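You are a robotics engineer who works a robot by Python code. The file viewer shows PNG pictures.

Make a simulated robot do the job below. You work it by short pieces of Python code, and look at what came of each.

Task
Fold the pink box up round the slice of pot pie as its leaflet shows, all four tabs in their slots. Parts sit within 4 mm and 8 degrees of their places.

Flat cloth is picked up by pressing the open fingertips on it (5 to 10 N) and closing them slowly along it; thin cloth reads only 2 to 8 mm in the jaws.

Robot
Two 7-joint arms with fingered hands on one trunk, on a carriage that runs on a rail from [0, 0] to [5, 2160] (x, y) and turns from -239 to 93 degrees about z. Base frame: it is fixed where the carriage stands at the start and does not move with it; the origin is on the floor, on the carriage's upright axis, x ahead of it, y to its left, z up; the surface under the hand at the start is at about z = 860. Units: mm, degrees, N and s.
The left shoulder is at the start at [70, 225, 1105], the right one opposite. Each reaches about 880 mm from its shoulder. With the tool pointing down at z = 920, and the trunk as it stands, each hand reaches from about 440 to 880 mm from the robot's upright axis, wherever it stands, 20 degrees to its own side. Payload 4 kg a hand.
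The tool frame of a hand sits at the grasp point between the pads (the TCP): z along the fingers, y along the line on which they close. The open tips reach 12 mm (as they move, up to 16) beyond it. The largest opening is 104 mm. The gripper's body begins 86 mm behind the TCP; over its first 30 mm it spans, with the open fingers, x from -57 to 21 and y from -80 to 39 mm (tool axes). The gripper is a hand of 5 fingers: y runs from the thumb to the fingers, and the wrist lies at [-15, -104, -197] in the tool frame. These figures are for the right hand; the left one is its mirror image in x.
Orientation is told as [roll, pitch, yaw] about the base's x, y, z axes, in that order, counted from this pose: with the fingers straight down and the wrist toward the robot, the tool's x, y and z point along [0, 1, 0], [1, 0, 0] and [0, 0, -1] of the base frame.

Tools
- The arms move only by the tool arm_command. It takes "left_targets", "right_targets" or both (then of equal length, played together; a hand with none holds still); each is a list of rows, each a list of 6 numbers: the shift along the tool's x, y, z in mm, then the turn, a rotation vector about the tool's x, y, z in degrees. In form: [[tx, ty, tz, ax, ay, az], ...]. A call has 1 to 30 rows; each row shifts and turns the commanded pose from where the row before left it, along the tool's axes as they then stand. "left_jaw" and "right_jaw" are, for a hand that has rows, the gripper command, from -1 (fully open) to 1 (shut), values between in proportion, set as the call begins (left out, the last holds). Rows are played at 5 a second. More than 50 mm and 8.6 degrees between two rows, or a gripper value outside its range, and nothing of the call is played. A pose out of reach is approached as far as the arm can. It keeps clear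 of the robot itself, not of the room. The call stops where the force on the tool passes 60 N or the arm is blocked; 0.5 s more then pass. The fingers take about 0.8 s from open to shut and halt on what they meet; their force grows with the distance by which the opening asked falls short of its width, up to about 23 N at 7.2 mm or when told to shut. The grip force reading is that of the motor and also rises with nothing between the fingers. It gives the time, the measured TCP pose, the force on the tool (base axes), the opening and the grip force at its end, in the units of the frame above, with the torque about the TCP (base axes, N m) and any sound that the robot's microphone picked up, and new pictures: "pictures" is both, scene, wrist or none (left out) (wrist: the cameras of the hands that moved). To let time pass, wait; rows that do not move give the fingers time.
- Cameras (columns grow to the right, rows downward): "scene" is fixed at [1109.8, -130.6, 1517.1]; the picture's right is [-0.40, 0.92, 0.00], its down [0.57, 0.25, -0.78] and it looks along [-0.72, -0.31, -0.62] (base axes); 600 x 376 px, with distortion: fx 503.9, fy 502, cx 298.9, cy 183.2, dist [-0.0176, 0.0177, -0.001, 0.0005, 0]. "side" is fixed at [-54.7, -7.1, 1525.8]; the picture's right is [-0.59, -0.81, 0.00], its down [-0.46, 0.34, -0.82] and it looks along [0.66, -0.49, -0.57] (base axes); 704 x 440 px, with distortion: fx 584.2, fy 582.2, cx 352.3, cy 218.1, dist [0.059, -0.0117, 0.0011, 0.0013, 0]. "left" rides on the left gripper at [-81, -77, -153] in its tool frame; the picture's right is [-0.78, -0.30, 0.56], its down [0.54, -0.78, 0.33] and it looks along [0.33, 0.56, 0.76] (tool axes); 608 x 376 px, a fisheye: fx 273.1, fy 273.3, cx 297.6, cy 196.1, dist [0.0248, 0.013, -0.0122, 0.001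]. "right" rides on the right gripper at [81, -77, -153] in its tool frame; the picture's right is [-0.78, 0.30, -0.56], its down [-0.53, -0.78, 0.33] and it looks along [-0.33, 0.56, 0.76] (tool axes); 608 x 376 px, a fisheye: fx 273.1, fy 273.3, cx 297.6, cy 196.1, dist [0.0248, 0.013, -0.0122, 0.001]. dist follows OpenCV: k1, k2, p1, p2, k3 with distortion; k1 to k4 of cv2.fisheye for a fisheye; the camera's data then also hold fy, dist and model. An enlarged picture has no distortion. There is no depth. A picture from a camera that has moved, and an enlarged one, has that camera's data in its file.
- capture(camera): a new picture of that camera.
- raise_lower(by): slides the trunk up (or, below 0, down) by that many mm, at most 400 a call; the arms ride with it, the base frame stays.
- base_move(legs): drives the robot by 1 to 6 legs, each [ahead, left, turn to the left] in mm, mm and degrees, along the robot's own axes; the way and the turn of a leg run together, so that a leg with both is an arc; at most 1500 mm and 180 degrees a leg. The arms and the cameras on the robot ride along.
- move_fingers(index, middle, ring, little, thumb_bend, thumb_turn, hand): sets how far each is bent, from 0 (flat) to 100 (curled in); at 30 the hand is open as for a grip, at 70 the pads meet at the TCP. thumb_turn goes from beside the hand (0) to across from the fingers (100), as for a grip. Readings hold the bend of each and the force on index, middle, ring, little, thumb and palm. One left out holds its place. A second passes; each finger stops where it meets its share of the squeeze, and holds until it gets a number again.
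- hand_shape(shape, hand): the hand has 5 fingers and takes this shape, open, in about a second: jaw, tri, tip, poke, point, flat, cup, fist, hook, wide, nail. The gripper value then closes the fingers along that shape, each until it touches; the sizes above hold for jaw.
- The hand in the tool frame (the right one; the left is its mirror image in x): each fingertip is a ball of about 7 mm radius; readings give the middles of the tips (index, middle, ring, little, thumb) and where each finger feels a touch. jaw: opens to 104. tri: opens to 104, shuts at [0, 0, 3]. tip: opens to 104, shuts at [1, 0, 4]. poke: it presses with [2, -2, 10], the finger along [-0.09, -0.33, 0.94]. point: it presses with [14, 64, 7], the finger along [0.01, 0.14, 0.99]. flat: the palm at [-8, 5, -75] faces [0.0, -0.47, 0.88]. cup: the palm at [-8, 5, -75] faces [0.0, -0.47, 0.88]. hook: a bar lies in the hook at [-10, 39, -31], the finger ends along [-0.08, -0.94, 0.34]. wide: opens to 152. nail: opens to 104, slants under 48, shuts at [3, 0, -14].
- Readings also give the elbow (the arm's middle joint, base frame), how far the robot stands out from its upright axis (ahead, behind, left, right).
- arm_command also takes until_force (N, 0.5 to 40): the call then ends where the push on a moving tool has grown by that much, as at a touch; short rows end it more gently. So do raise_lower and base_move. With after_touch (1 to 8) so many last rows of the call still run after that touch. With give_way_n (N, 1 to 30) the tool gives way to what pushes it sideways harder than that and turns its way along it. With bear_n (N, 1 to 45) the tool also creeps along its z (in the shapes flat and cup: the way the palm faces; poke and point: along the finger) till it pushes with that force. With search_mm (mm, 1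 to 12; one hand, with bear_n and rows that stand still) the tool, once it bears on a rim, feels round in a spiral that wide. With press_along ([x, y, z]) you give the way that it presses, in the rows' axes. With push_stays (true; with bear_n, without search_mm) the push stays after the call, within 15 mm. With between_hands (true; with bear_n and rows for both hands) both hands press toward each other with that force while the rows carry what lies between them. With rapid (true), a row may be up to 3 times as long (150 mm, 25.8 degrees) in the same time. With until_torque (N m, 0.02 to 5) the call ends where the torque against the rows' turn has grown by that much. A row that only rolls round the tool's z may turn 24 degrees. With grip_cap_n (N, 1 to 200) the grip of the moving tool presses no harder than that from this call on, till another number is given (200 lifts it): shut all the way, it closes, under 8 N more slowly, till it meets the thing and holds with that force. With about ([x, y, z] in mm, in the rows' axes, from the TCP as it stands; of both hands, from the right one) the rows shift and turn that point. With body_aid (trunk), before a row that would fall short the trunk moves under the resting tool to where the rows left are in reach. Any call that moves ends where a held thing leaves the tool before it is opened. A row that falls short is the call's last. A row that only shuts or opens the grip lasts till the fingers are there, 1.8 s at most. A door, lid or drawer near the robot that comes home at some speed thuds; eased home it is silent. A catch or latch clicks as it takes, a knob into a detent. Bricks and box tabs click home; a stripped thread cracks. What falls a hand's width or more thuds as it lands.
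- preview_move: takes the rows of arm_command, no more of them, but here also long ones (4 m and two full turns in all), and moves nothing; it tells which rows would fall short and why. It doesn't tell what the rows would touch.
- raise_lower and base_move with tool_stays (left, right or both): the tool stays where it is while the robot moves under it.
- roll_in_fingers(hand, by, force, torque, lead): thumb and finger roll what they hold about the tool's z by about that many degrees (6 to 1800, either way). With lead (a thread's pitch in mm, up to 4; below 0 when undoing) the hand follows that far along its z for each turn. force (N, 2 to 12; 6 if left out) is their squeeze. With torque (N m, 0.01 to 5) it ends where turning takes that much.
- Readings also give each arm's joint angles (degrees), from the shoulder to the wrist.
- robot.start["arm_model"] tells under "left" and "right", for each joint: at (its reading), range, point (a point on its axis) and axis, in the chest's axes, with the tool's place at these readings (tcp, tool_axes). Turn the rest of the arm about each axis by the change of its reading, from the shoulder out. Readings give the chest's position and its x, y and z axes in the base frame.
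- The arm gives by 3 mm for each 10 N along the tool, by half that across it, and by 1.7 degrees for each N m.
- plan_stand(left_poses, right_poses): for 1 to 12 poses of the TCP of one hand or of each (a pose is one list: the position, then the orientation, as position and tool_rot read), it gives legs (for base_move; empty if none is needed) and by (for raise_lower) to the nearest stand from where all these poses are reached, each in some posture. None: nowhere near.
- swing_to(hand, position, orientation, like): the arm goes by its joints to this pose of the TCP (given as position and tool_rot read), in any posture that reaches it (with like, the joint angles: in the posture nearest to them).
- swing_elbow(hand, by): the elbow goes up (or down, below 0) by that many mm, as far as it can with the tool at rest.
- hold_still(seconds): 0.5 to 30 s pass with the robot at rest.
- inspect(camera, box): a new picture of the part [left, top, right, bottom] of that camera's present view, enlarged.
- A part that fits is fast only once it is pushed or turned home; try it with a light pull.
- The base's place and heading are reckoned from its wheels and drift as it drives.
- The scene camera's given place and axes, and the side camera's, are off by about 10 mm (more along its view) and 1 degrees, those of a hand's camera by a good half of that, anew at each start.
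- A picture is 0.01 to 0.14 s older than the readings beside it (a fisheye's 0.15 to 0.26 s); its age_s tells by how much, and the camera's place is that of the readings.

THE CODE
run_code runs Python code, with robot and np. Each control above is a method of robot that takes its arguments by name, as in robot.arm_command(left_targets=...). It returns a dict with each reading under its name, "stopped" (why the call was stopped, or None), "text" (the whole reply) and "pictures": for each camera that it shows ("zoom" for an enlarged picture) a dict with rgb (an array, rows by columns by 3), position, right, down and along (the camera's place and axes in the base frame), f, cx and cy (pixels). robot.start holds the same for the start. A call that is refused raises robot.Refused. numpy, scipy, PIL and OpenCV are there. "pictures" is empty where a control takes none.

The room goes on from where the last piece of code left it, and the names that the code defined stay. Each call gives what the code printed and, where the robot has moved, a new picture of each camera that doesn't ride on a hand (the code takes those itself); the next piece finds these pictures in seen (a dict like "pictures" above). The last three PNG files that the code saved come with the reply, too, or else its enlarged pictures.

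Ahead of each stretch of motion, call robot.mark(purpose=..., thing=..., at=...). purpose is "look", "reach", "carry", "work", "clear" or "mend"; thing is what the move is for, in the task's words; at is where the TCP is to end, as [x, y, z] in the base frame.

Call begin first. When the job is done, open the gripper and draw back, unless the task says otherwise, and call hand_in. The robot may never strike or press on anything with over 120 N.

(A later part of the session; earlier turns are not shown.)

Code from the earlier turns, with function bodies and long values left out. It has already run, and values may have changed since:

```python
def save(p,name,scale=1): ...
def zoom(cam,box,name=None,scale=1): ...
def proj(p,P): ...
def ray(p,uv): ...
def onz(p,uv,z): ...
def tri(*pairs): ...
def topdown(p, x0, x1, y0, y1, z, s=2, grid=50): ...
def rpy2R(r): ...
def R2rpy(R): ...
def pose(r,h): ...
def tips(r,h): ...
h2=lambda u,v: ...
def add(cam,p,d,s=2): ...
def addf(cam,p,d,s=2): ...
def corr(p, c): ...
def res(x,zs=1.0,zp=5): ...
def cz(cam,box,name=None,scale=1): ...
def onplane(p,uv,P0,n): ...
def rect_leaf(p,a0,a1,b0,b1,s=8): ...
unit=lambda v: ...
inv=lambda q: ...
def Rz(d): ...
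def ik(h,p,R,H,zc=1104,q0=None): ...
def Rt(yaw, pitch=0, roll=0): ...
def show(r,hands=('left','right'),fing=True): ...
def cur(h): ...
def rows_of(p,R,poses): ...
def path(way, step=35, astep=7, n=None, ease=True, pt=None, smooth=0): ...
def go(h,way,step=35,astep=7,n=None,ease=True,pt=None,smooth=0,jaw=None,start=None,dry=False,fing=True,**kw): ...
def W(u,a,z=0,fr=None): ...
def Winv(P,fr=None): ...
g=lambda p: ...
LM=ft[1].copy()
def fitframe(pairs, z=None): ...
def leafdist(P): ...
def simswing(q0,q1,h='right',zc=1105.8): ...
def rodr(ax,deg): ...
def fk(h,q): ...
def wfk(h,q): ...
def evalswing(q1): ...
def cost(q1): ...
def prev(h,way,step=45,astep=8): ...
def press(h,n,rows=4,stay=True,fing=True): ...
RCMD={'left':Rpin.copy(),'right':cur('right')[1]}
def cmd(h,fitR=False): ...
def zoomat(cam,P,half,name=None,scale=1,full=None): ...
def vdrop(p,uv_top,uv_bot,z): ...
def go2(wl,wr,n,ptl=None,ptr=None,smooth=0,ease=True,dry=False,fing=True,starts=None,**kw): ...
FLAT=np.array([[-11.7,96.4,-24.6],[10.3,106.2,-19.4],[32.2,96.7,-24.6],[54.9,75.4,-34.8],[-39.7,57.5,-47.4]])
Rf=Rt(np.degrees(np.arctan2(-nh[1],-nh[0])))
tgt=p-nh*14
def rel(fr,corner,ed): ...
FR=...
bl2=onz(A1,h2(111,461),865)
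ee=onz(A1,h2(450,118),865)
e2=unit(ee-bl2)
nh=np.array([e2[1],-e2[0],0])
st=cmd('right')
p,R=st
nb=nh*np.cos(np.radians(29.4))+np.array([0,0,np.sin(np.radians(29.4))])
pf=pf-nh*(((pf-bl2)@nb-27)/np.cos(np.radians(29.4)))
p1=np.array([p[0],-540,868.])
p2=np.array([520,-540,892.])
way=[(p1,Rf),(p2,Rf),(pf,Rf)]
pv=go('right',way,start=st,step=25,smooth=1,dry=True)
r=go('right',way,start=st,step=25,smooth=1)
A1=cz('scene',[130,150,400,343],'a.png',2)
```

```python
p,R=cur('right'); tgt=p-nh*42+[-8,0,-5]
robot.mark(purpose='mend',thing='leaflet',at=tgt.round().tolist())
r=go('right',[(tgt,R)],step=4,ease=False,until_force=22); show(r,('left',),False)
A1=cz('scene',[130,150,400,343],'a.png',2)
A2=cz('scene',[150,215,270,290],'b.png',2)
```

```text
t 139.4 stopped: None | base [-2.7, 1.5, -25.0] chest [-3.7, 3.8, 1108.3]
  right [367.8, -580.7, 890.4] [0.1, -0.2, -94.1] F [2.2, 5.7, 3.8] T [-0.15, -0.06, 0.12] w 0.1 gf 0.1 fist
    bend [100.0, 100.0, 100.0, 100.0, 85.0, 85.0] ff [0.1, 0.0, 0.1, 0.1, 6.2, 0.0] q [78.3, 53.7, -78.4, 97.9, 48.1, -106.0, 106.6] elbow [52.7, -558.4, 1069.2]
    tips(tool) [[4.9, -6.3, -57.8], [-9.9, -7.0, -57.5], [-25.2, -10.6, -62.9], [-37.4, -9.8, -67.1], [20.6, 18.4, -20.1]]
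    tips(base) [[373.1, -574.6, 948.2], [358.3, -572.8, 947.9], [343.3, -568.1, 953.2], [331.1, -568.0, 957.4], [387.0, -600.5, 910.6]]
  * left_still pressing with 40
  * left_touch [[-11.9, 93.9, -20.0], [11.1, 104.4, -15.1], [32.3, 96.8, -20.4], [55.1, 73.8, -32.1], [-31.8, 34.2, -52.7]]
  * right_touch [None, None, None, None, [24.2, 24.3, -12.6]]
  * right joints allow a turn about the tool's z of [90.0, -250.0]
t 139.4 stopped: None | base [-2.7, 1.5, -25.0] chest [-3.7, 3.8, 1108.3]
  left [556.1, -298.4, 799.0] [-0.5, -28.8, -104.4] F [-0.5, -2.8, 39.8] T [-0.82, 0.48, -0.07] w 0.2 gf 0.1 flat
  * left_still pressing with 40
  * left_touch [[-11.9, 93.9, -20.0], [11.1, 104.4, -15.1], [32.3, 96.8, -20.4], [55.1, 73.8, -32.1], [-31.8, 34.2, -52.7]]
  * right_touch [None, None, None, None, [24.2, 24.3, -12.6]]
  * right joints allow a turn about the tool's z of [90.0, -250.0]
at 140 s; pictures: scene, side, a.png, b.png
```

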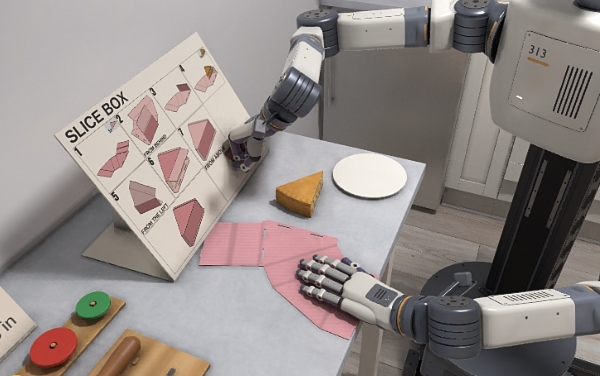

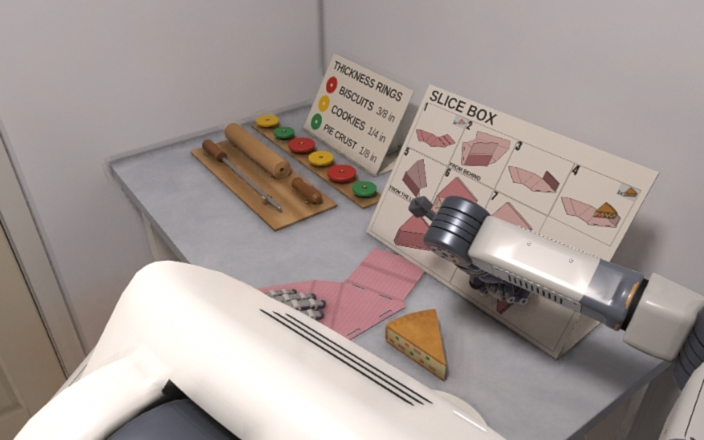

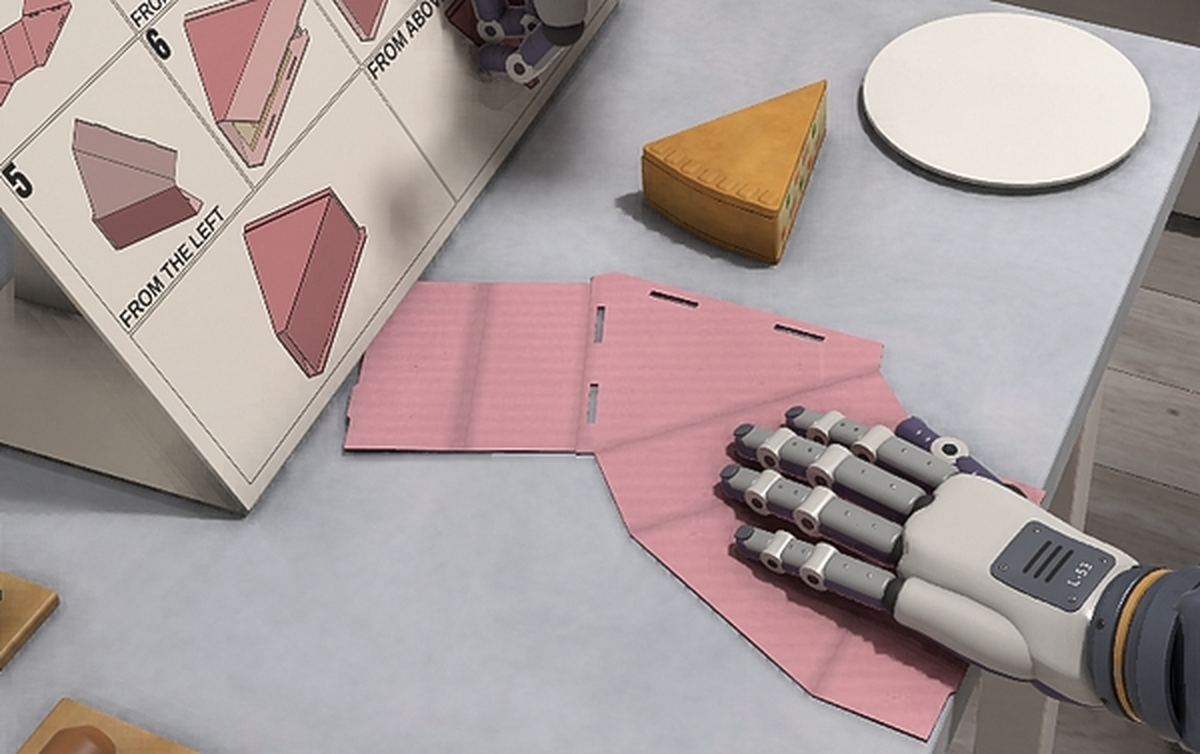

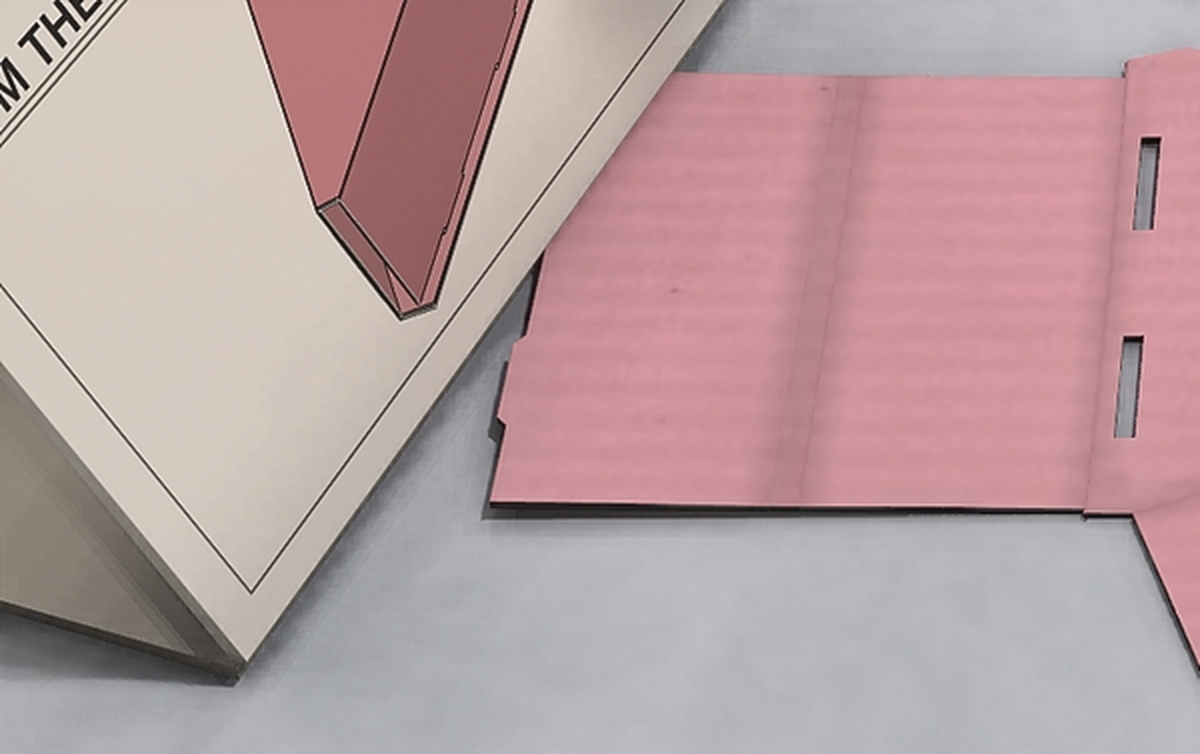

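```python
FRa=dict(FR); bla=bl2.copy(); ea=e2.copy()
FR=fitframe({k:onz(A2,h2(*uv),863.1) for k,uv in dict(B2=(1133,514),B1=(1083,511),B4=(1188,47),S1=(1129,387),S2=(1147,183.5)).items()}|{k:onz(A1,h2(*uv),863.1) for k,uv in dict(F1=(929,740),L1=(813,695),B5=(883,345),W1=(631,536)).items()})
bl2=onz(A2,h2(246,661),865); ee=onz(A1,h2(620,5),865); e2=unit(ee-bl2); nh=np.array([e2[1],-e2[0],0]); print(bl2,e2); rel(FR,bl2,e2)
def leafframe(fr,c,ed): return Winv(c,fr)[:2], np.degrees(np.arctan2(-ed[1],-ed[0]))-fr['ang']
c0,t0=leafframe(FRa,bla,ea); c1,t1=leafframe(FR,bl2,e2)
Rr=Rz(t1-t0)[:2,:2]; piv=np.linalg.solve(np.eye(2)-Rr,c1-Rr@c0); print('turn',t1-t0,'pivot in blank frame',piv)
print('entries',Winv(onz(A2,h2(674,72),864)),Winv(onz(A2,h2(543,250),864)),'A1',Winv(onz(A2,h2(491,502),864)))
print('ring board corner',onz(A1,h2(58,597),870),'wood corner',onz(A1,h2(66,698),870))
```

```text
frame [ 528.89 -474.17] 23.34 res [0.2 0.6 0.8 0.3 0.5 0.4 0.4 1.2 1.3]
[ 666.74 -565.85  865.  ] [-1.   -0.06  0.  ]
leaflet corner in blank frame [  90.3 -138.8] edge angle -20.1 corner depth 16.6 A1 depth -21.1
turn 9.480308051741098 pivot in blank frame [ -20.8  -114.67]
entries [-56.69 -86.62 864.  ] [  -8.55 -104.23  864.  ] A1 [  53.59 -103.6   864.  ]
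ring board corner [ 740.03 -608.21  870.  ] wood corner [ 778.39 -573.21  870.  ]
at 140 s; pictures: none, as the robot has not moved
```

```python
r=press('left',22,rows=4,fing=False)
sl=cmd('left'); p,R=sl
barb=W(-15,-104,0)
m=p+R@LM
R1=Rt(-104.3,-20,-0.5)
def rigid(P,ang,sh,c=None):
    c=barb if c is None else c
    return c+Rz(ang)@(P-c)+np.array(sh,float)
poses=path([(p,R),(m-R1@LM,R1)],n=3,ease=False,pt=LM)+[(m-R1@LM,R1)]*2
for s in np.linspace(0,1,11)[1:]:
    Q=Rz(-8*s)@R1; poses.append((rigid(m,-8*s,[0,30*s,0])-Q@LM,Q))
rows=rows_of(p,R,poses); t=robot.preview_move(left_targets=rows)['text']; print(t); assert 'every row' in t
robot.mark(purpose='mend',thing='pink box blank',at=poses[-1][0].round().tolist())
r=robot.arm_command(left_targets=rows,bear_n=22,press_along=(R1.T@[0,0,-1]).tolist(),push_stays=True); show(r); RCMD['left']=poses[-1][1]
A1=cz('scene',[130,160,410,350],'a.png',2)
A2=cz('scene',[160,210,280,285],'b.png',2)
```

```text
t 143.4 stopped: None | base [-2.7, 1.5, -25.0] chest [-4.6, 2.8, 1108.0]
  left [557.7, -298.6, 799.2] [-0.3, -28.5, -104.5] F [0.1, -2.4, 23.2] T [-1.08, 0.14, -0.02] w 96.1 gf 0.0 flat
  * left_mean force [-1.02, -2.38, 28.06]
  * left_still pressing with 22
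  * left_touch [[-11.1, 92.6, -19.7], [11.2, 102.5, -14.9], [32.6, 95.0, -18.4], [55.5, 73.4, -31.3], [-30.6, 33.7, -53.3]]
  * right_mean force [-1.29, 4.12, 3.89]
  * right_touch [None, None, None, None, [24.9, 24.6, -14.3]]
  * left joints allow a turn about the tool's z of [50.0, -170.0]
  cmd left [ 558.4 -295.7  780.2] [  -1.   -25.5 -104.3] fit [  -1.   -25.6 -103.7] minus measured [  0.7   2.9 -19. ]
every row is in reach
left fingertips at the last pose, as now bent (base frame): [[559.0, -335.0, 845.0], [575.0, -354.0, 843.0], [599.0, -353.0, 844.0], [629.0, -338.0, 848.0], [554.0, -286.0, 853.0]]
t 147.0 stopped: None | base [-2.7, 1.5, -25.0] chest [-3.7, 1.6, 1107.9]
  left [593.3, -269.9, 805.6] [1.3, -23.2, -113.8] F [-7.0, -10.0, 23.8] T [-1.35, 0.15, -0.36] w 96.1 gf 0.0 flat
    bend [0.0, 0.0, 0.0, 0.0, 70.0, 0.0] ff [8.4, 8.7, 7.0, 0.0, 0.0, 0.0] q [58.2, 12.9, -45.9, 48.9, 100.9, -70.4, -76.1] elbow [449.4, 107.8, 943.3]
    tips(tool) [[-10.3, 95.6, -24.6], [10.6, 106.6, -20.1], [32.6, 97.6, -22.6], [54.7, 74.7, -35.9], [-40.2, 57.3, -46.8]]
    tips(base) [[551.8, -337.1, 865.7], [566.3, -356.3, 866.3], [590.2, -356.5, 865.5], [620.8, -341.1, 869.2], [541.6, -284.9, 870.3]]
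  right [368.0, -582.9, 889.8] [0.3, -0.2, -94.3] F [1.4, 5.9, 4.4] T [-0.19, -0.1, 0.13] w 0.1 gf 0.1 fist
    bend [100.0, 100.0, 100.0, 100.0, 85.0, 85.0] ff [0.0, 0.1, 0.0, 0.1, 6.6, 0.0] q [78.3, 53.7, -78.4, 97.9, 48.1, -106.0, 106.6] elbow [52.7, -558.4, 1069.2]
    tips(tool) [[4.9, -6.3, -57.8], [-9.9, -7.0, -57.5], [-25.2, -10.6, -62.9], [-37.4, -9.8, -67.1], [19.2, 17.0, -20.5]]
    tips(base) [[373.1, -576.8, 947.6], [358.4, -575.0, 947.2], [343.4, -570.2, 952.5], [331.1, -570.1, 956.7], [385.8, -601.2, 910.5]]
  * left_still pressing with 22
  * left_touch [[-11.0, 93.7, -20.9], [10.9, 105.5, -15.3], [33.0, 95.8, -19.3], None, None]
  * right_touch [None, None, None, None, [25.5, 23.7, -12.6]]
  * left joints allow a turn about the tool's z of [20.0, -190.0]
at 148 s; pictures: scene, side, a.png, b.png
```

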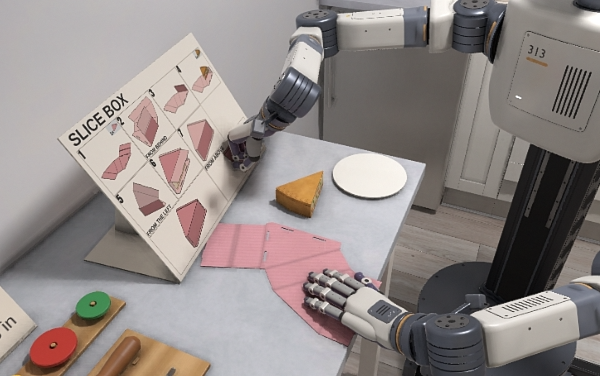

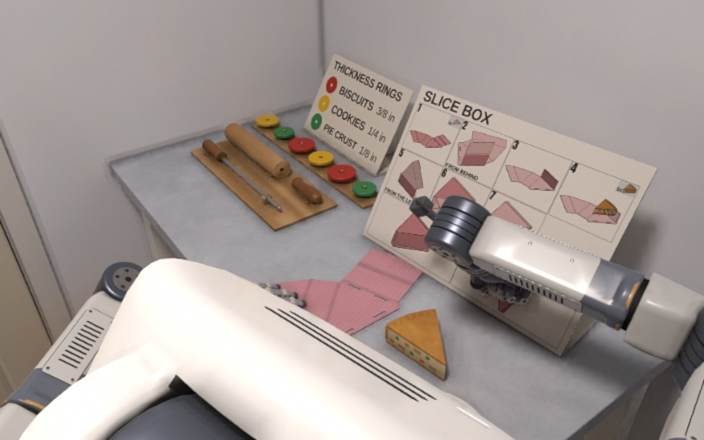

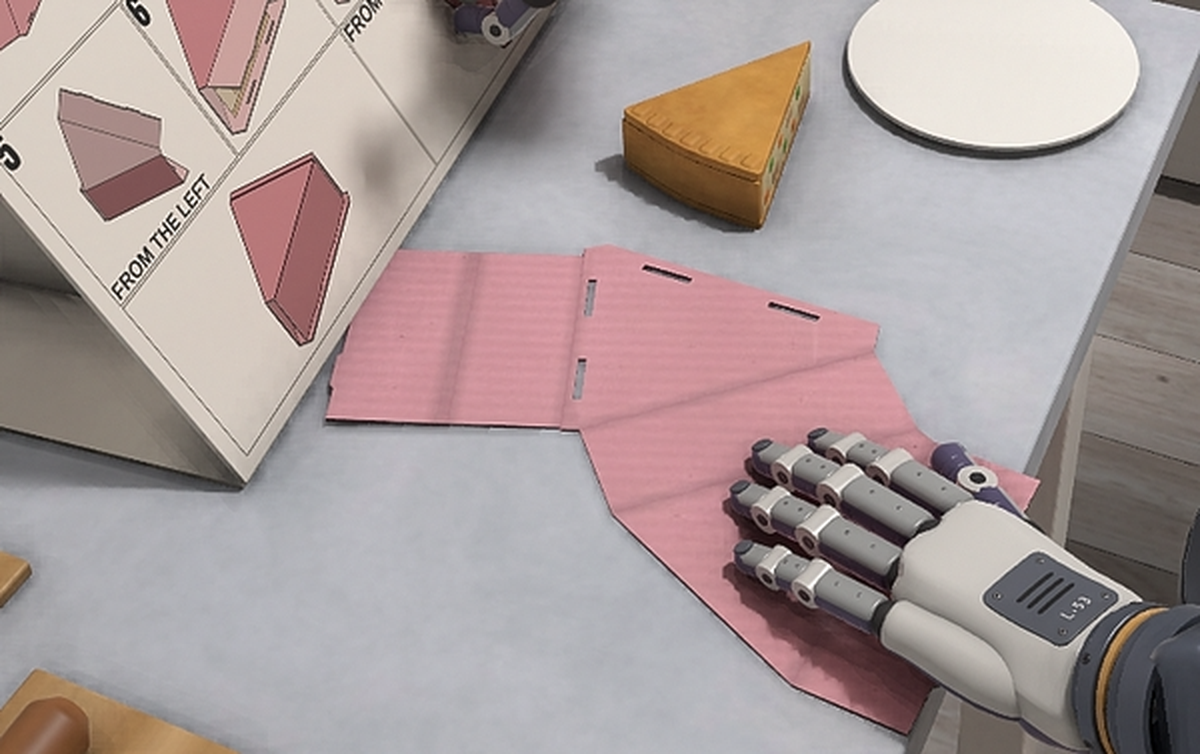

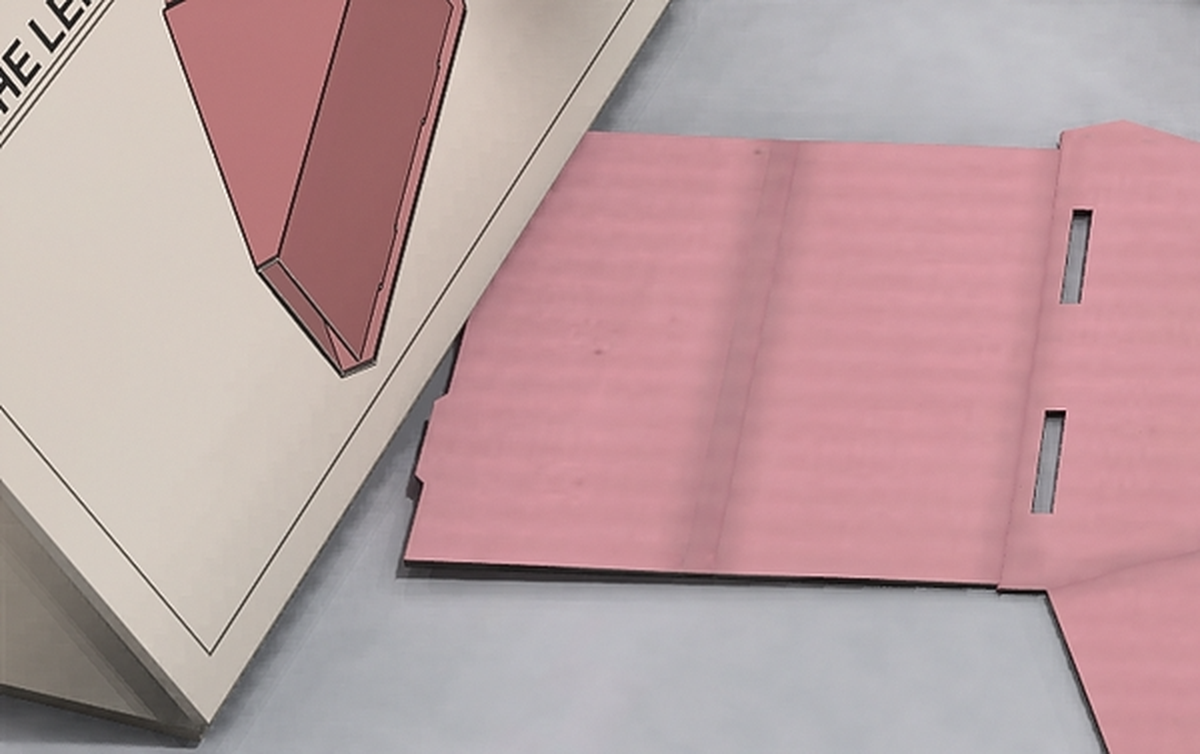

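```python
FR=fitframe({k:onz(A2,h2(*uv),863.1) for k,uv in dict(B2=(1047,591),B1=(998,588),B4=(1123,120),S1=(1048.5,461.5),S2=(1076,256)).items()}|{k:onz(A1,h2(*uv),863.1) for k,uv in dict(F1=(908,733),L1=(796,686),B5=(879,325),W1=(613,514),F2=(1039,481)).items()})
bl2=onz(A2,h2(209,725),865); ee=onz(A1,h2(545,25),865); e2=unit(ee-bl2); nh=np.array([e2[1],-e2[0],0]); print(bl2,e2,np.degrees(np.arctan2(-e2[1],-e2[0]))); rel(FR,bl2,e2)
print('barb',W(-15,-104),'depth',-(W(-15,-103.5,865)-bl2)@nh)
LS3=cz('scene',[0,20,330,376],'a.png',2)
```

```text
frame [ 532.17 -468.02] 21.61 res [0.7 0.4 1.  0.1 0.4 1.3 1.  0.7 0.2 1.2]
[ 665.  -554.3  865. ] [-0.99 -0.11  0.  ] 6.279909495772219
leaflet corner in blank frame [  91.7 -129.1] edge angle -15.3 corner depth 14.1 A1 depth -15.0
barb [ 556.52 -570.24    0.  ] depth 3.4972559339026943
at 150 s; pictures: a.png
```

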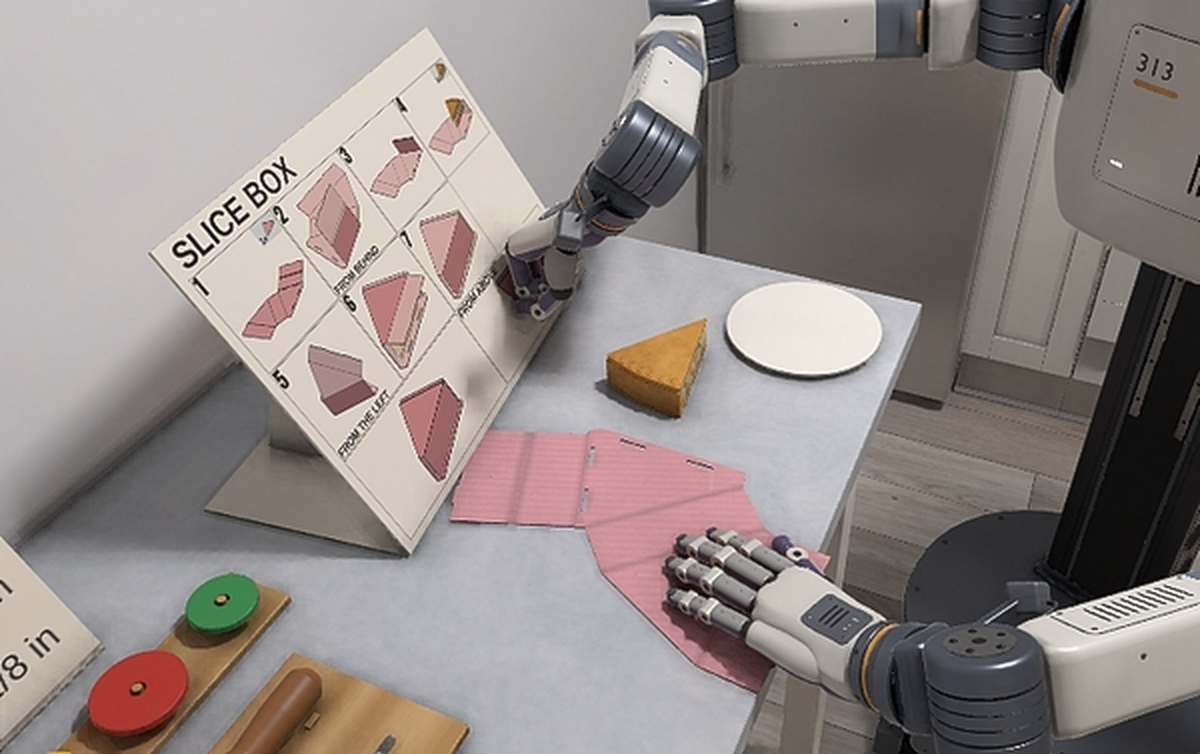

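```python
print('rear-left',onz(LS3,h2(206,511),863),'sign corner',onz(LS3,h2(104,648),863),'wall',onz(LS3,h2(20,540),860.5),onz(LS3,h2(235,368),860.5))
st=cmd('right'); p,R=st; tgt=p+[-6,-36,0]
robot.mark(purpose='mend',thing='leaflet',at=tgt.round().tolist())
r=go('right',[(tgt,R)],start=st,step=4,ease=False,until_force=18); show(r,('left',),False)
A1=cz('scene',[130,160,410,350],'a.png',2)
A2=cz('scene',[160,210,280,285],'b.png',2)
```

```text
rear-left [ 691.18 -738.04  863.  ] sign corner [ 827.33 -710.47  863.  ] wall [ 774.85 -858.55  860.5 ] [ 530.09 -849.19  860.5 ]
  cmd right [ 365.8 -584.1  887.4] [  0.    0.  -94.7] fit [ -1.5  -0.4 -94.5] minus measured [-2.2 -1.2 -2.4]
t 154.3 stopped: None | base [-2.7, 1.5, -25.0] chest [-2.7, 2.9, 1108.3]
  right [363.5, -617.0, 889.7] [0.1, -0.3, -93.8] F [0.7, 8.7, 4.0] T [-0.23, -0.11, 0.22] w 0.1 gf 0.0 fist
    bend [100.0, 100.0, 100.0, 100.0, 85.0, 86.0] ff [0.0, 0.0, 0.0, 0.1, 8.7, 0.0] q [78.1, 55.9, -77.8, 94.4, 47.3, -102.3, 101.7] elbow [41.3, -563.7, 1069.3]
    tips(tool) [[4.9, -6.3, -57.8], [-9.9, -7.0, -57.5], [-25.2, -10.6, -62.9], [-37.4, -9.8, -67.1], [19.0, 18.2, -19.6]]
    tips(base) [[368.7, -610.7, 947.5], [354.0, -609.1, 947.1], [339.0, -604.4, 952.5], [326.7, -604.4, 956.7], [381.2, -636.3, 909.4]]
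  * left_still pressing with 22
  * left_touch [[-11.8, 95.5, -20.6], [11.5, 104.8, -16.6], [33.7, 96.3, -19.9], None, None]
  * right_touch [None, None, None, None, [24.8, 23.1, -13.6]]
  * right joints allow a turn about the tool's z of [100.0, -200.0]
t 154.3 stopped: None | base [-2.7, 1.5, -25.0] chest [-2.7, 2.9, 1108.3]
  left [596.6, -267.0, 806.1] [0.7, -23.3, -112.8] F [-3.5, -7.0, 21.7] T [-1.37, 0.38, -0.04] w 96.1 gf 0.2 flat
  * left_still pressing with 22
  * left_touch [[-11.8, 95.5, -20.6], [11.5, 104.8, -16.6], [33.7, 96.3, -19.9], None, None]
  * right_touch [None, None, None, None, [24.8, 23.1, -13.6]]
  * right joints allow a turn about the tool's z of [100.0, -200.0]
at 155 s; pictures: scene, side, a.png, b.png
```

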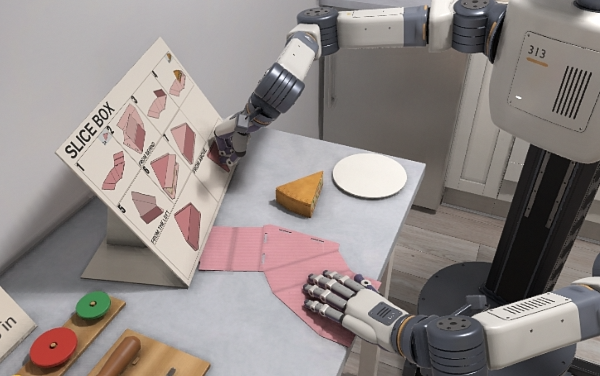

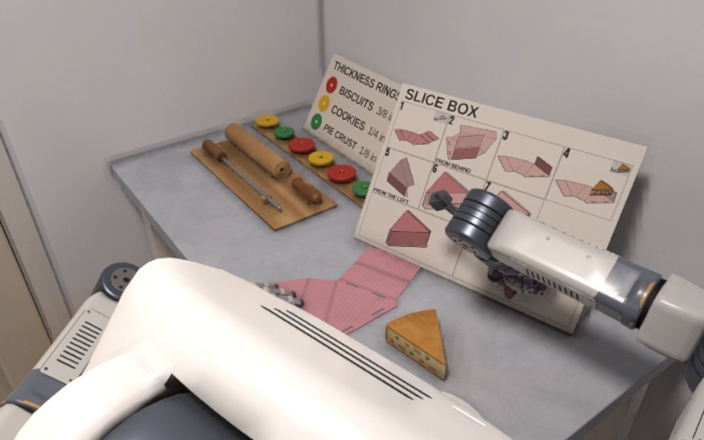

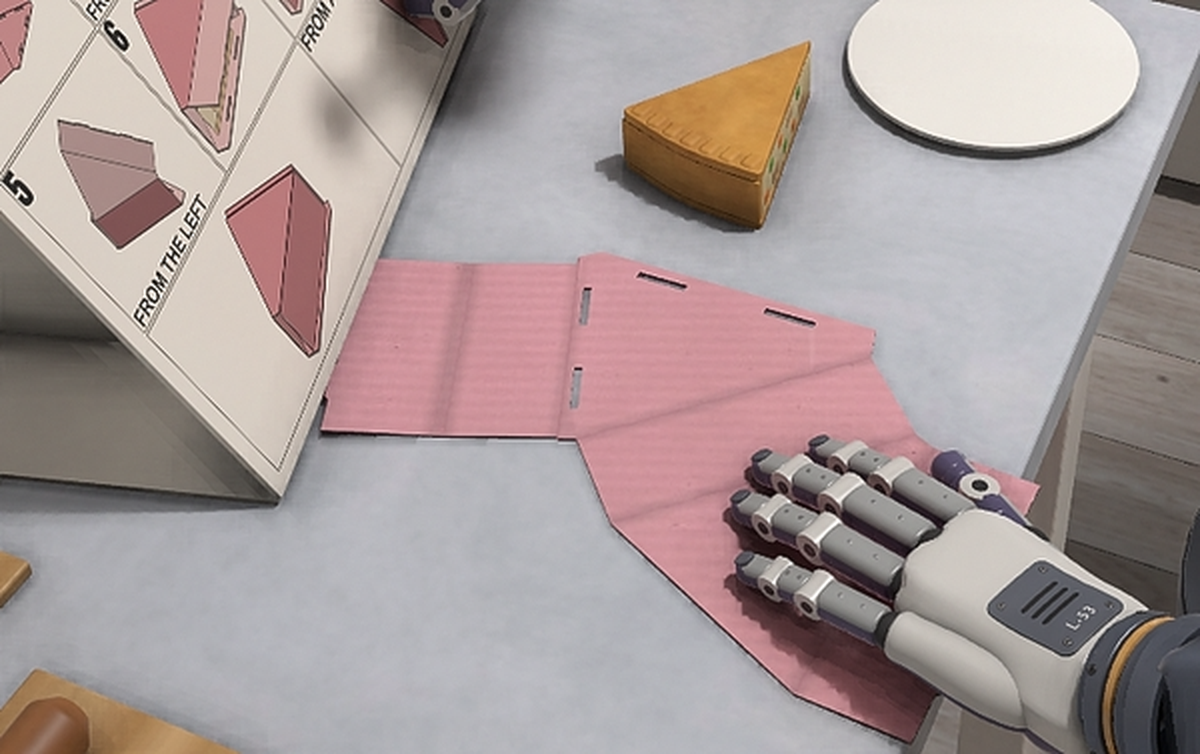

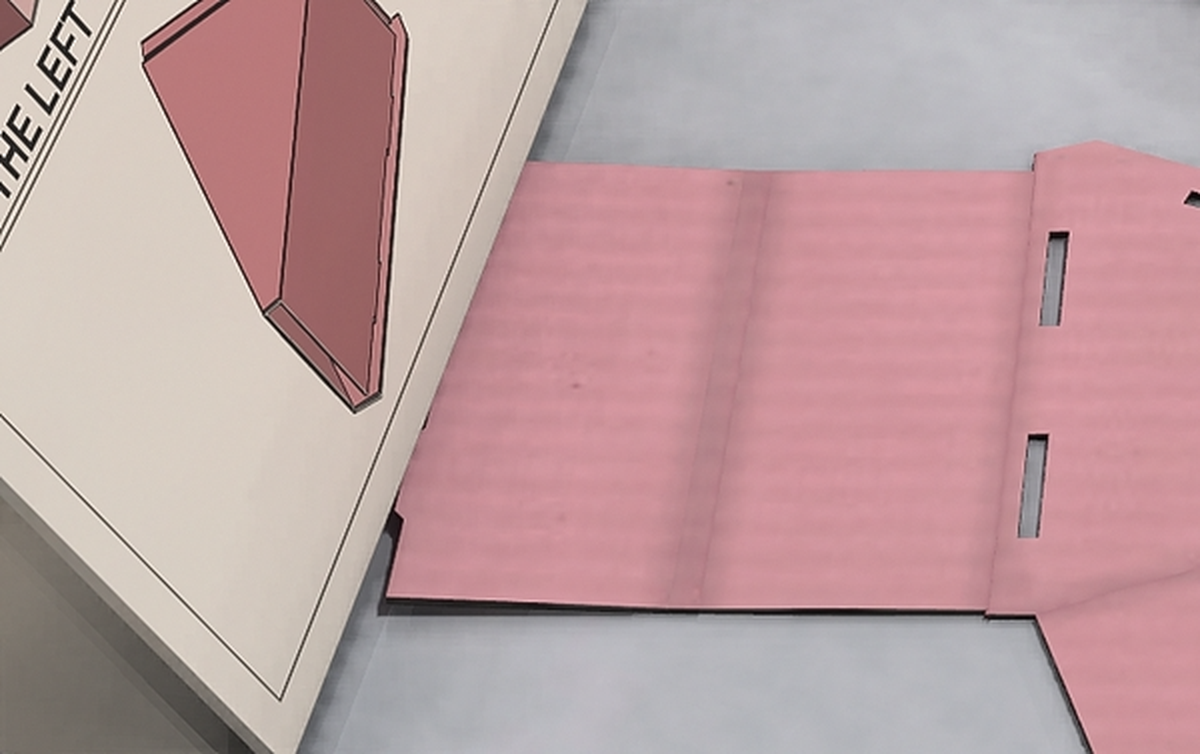

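```python
FR=fitframe({k:onz(A2,h2(*uv),863.1) for k,uv in dict(B2=(1035,617),B1=(986,614),B4=(1099,140),S1=(1033.5,486),S2=(1054.5,278.5)).items()}|{k:onz(A1,h2(*uv),863.1) for k,uv in dict(F1=(909,739),L1=(796,694),B5=(876,331),W1=(611,523),F2=(1037,486)).items()})
bl2=onz(A1,h2(280,498),865); ee=onz(A2,h2(587,0),865); e2=unit(ee-bl2); nh=np.array([e2[1],-e2[0],0]); print(bl2,e2,np.degrees(np.arctan2(-e2[1],-e2[0]))); rel(FR,bl2,e2)
print('barb',W(-15,-104),'depth',-(W(-15,-103.5,865)-bl2)@nh,'rear right corner',bl2+415*e2-186*nh)
B1_=zoomat('right',W(0,-100,863),50,'a.png',2)
B2_=zoomat('left',W(-10,-100,863),30,'b.png',2)
B3_=zoomat('side',W(0,-90,863),58,'c.png',2)
```

```text
frame [ 538.47 -468.22] 22.53 res [1.  0.5 0.4 0.3 0.3 2.2 0.7 1.3 0.7 0.9]
[ 666.38 -537.97  865.  ] [-0.96 -0.28  0.  ] 16.064597781148432
leaflet corner in blank frame [  91.4 -113.4] edge angle -6.5 corner depth 6.6 A1 depth -5.8
barb [ 564.46 -570.03    0.  ] depth 2.108279855698278 rear right corner [ 319.06 -831.55  865.  ]
at 158 s; pictures: a.png, b.png, c.png
```

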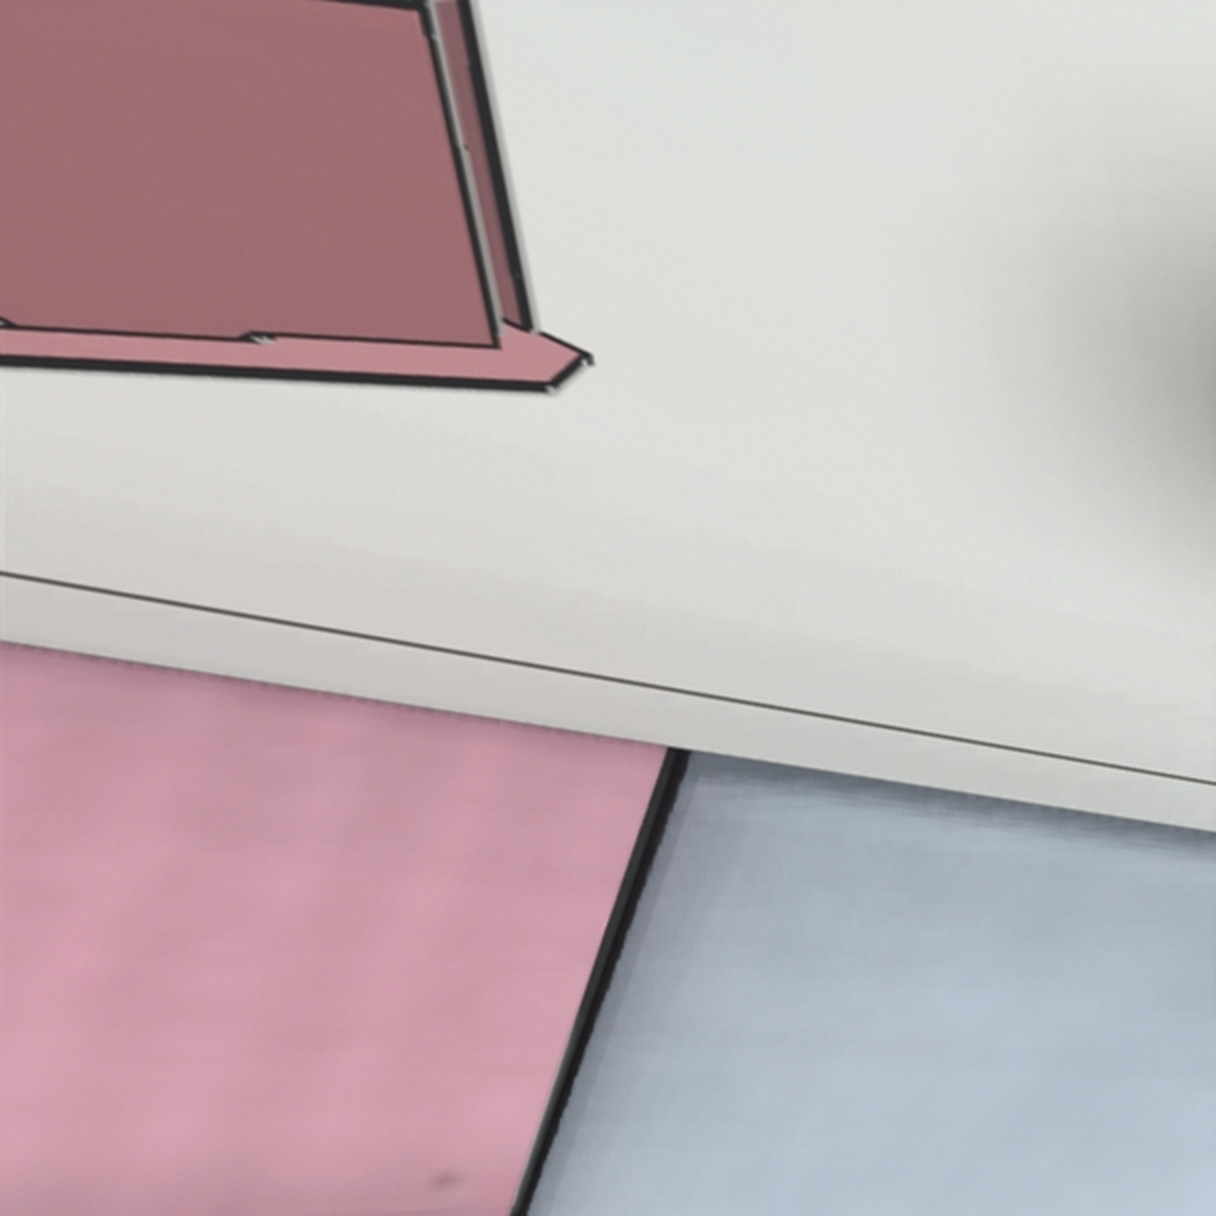

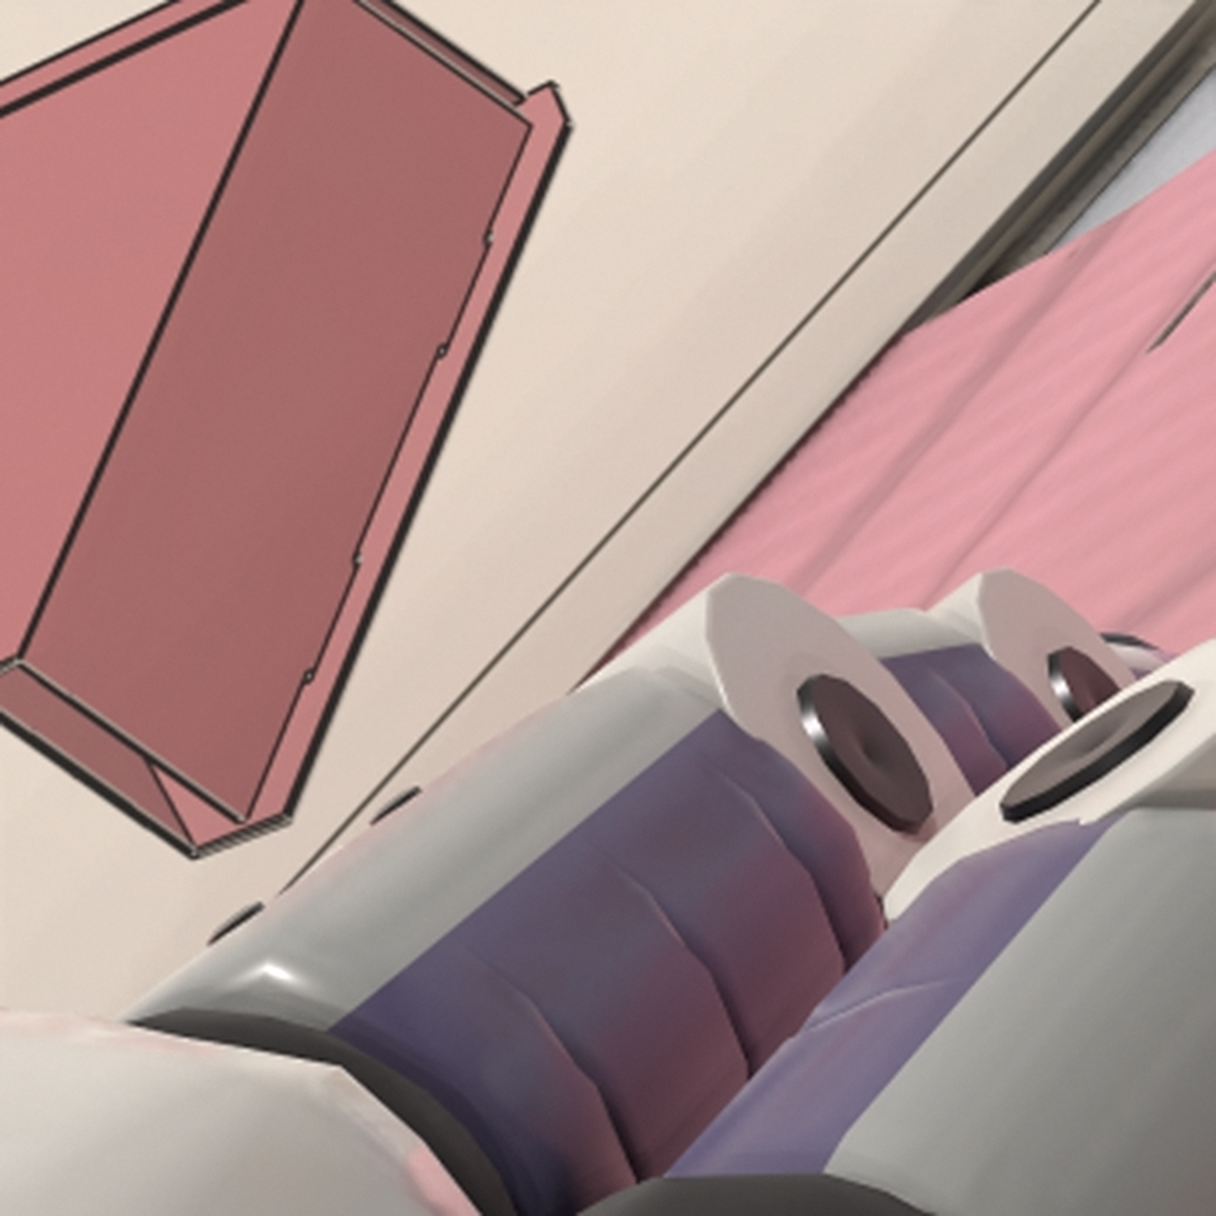

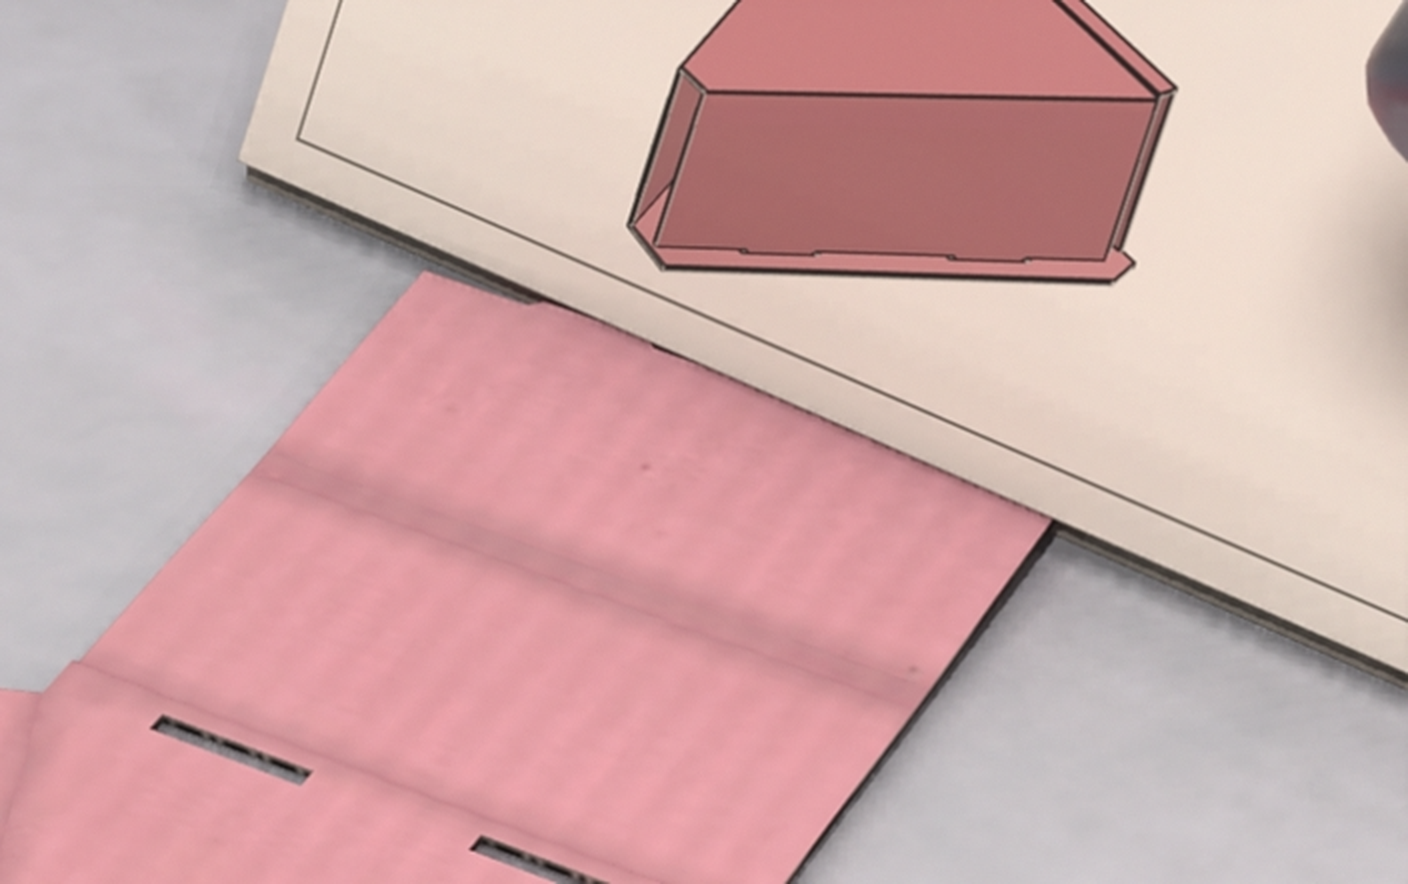

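```python
sl=cmd('left'); sr=cmd('right')
LM=np.array([10.3,106.2,-19.4])
m=sl[0]+sl[1]@LM; Rpin=Rt(-92,-18,0); m2=W(3,84,869.0); print(m,m2,[Winv(m2+Rpin@(t-LM)).round() for t in FLAT])
wl=[(np.r_[m[:2],882]-sl[1]@LM,sl[1]),(m2+[0,0,13]-Rpin@LM,Rpin),(m2+[0,0,1]-Rpin@LM,Rpin)]
nb=nh*np.cos(np.radians(29.4))+np.array([0,0,np.sin(np.radians(29.4))])
print('fist offset now',(cur('right')[0]-bl2)@nb)
Rf=Rt(-80); pf=np.array([420,-600,884.]); pf=pf-nh*(((pf-bl2)@nb-22)/np.cos(np.radians(29.4))); print(pf)
wr=[(sr[0]+nh*13,sr[1]),(pf,Rf)]
pv=go2(wl,wr,10,ptl=LM,starts=(sl,sr),dry=True); assert 'every row' in pv['text']
robot.mark(purpose='mend',thing='pink box blank',at=wl[-1][0].round().tolist())
r=go2(wl,wr,10,ptl=LM,starts=(sl,sr),fing=False)
r=press('left',27,rows=10)
A1=cz('scene',[130,160,410,350],'a.png',2)
A2=cz('scene',[160,210,280,285],'b.png',2)
```

```text
cmd left [ 600.1 -263.2  787.4] [  -0.5  -20.  -112.3] fit [   0.4  -20.1 -112.9] minus measured [  3.5   3.8 -18.7]
  cmd right [ 359.8 -619.7  887.4] [  0.    0.  -94.7] fit [  0.6   2.1 -97.1] minus measured [-3.7 -2.7 -2.3]
[ 574.45 -353.36  841.91] [ 509.06 -389.48  869.  ] [array([-12., 103., 871.]), array([  3.,  84., 869.]), array([ 27.,  85., 871.]), array([ 58.,  96., 874.]), array([-20., 155., 881.])]
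fist offset now 18.983208597932144
[ 418.35 -594.26  884.  ]
every row is in reach
left fingertips at the last pose, as now bent (base frame): [[487.0, -378.0, 871.0], [509.0, -390.0, 870.0], [532.0, -381.0, 872.0], [554.0, -357.0, 876.0], [460.0, -333.0, 880.0]]
right fingertips at the last pose, as now bent (base frame): [[422.0, -588.0, 942.0], [407.0, -589.0, 942.0], [392.0, -588.0, 947.0], [380.0, -590.0, 951.0], [440.0, -608.0, 903.0]]
t 163.9 stopped: None | base [-2.7, 1.5, -25.0] chest [-0.2, -0.6, 1106.0]
  left [501.5, -295.5, 817.8] [0.2, -17.8, -91.7] F [0.4, -0.3, -0.9] T [-0.02, 0.02, -0.02] w 0.2 gf 0.1 flat
  right [416.1, -593.9, 883.2] [-0.1, 0.2, -80.1] F [0.4, -0.3, 0.1] T [0.0, 0.03, -0.02] w 0.1 gf 0.0 fist
  * left joints allow a turn about the tool's z of [150.0, -120.0]
  * right joints allow a turn about the tool's z of [100.0, -170.0]
t 166.4 stopped: None | base [-2.7, 1.5, -25.0] chest [-2.7, 1.5, 1105.4]
  left [502.3, -299.8, 803.2] [1.4, -22.5, -92.2] F [1.2, -1.3, 25.7] T [-1.95, -0.27, -0.02] w 0.2 gf 0.0 flat
    bend [0.0, 0.0, 0.0, 0.0, 32.0, 0.0] ff [6.2, 9.2, 7.6, 1.8, 0.8, 0.0] q [47.1, 21.9, -55.6, 88.8, 69.0, -44.1, -23.6] elbow [426.2, 176.1, 894.9]
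    tips(tool) [[-12.4, 98.4, -28.0], [11.2, 108.9, -22.9], [32.8, 99.7, -25.4], [55.7, 76.1, -37.0], [-41.8, 56.2, -46.6]]
    tips(base) [[486.1, -379.6, 866.4], [509.4, -391.9, 866.3], [531.3, -383.1, 865.6], [554.9, -357.5, 867.8], [458.1, -332.6, 866.8]]
  * left_mean force [0.15, -0.13, 15.53]
  * left_still pressing with 27
  * left_touch [[-12.5, 96.6, -23.8], [11.5, 107.2, -19.3], [33.8, 98.6, -21.9], [54.4, 73.9, -32.3], [-42.8, 54.6, -41.3]]
  * right_mean force [-0.07, -0.1, -0.04]
  * left joints allow a turn about the tool's z of [150.0, -110.0]
at 167 s; pictures: scene, side, a.png, b.png
```

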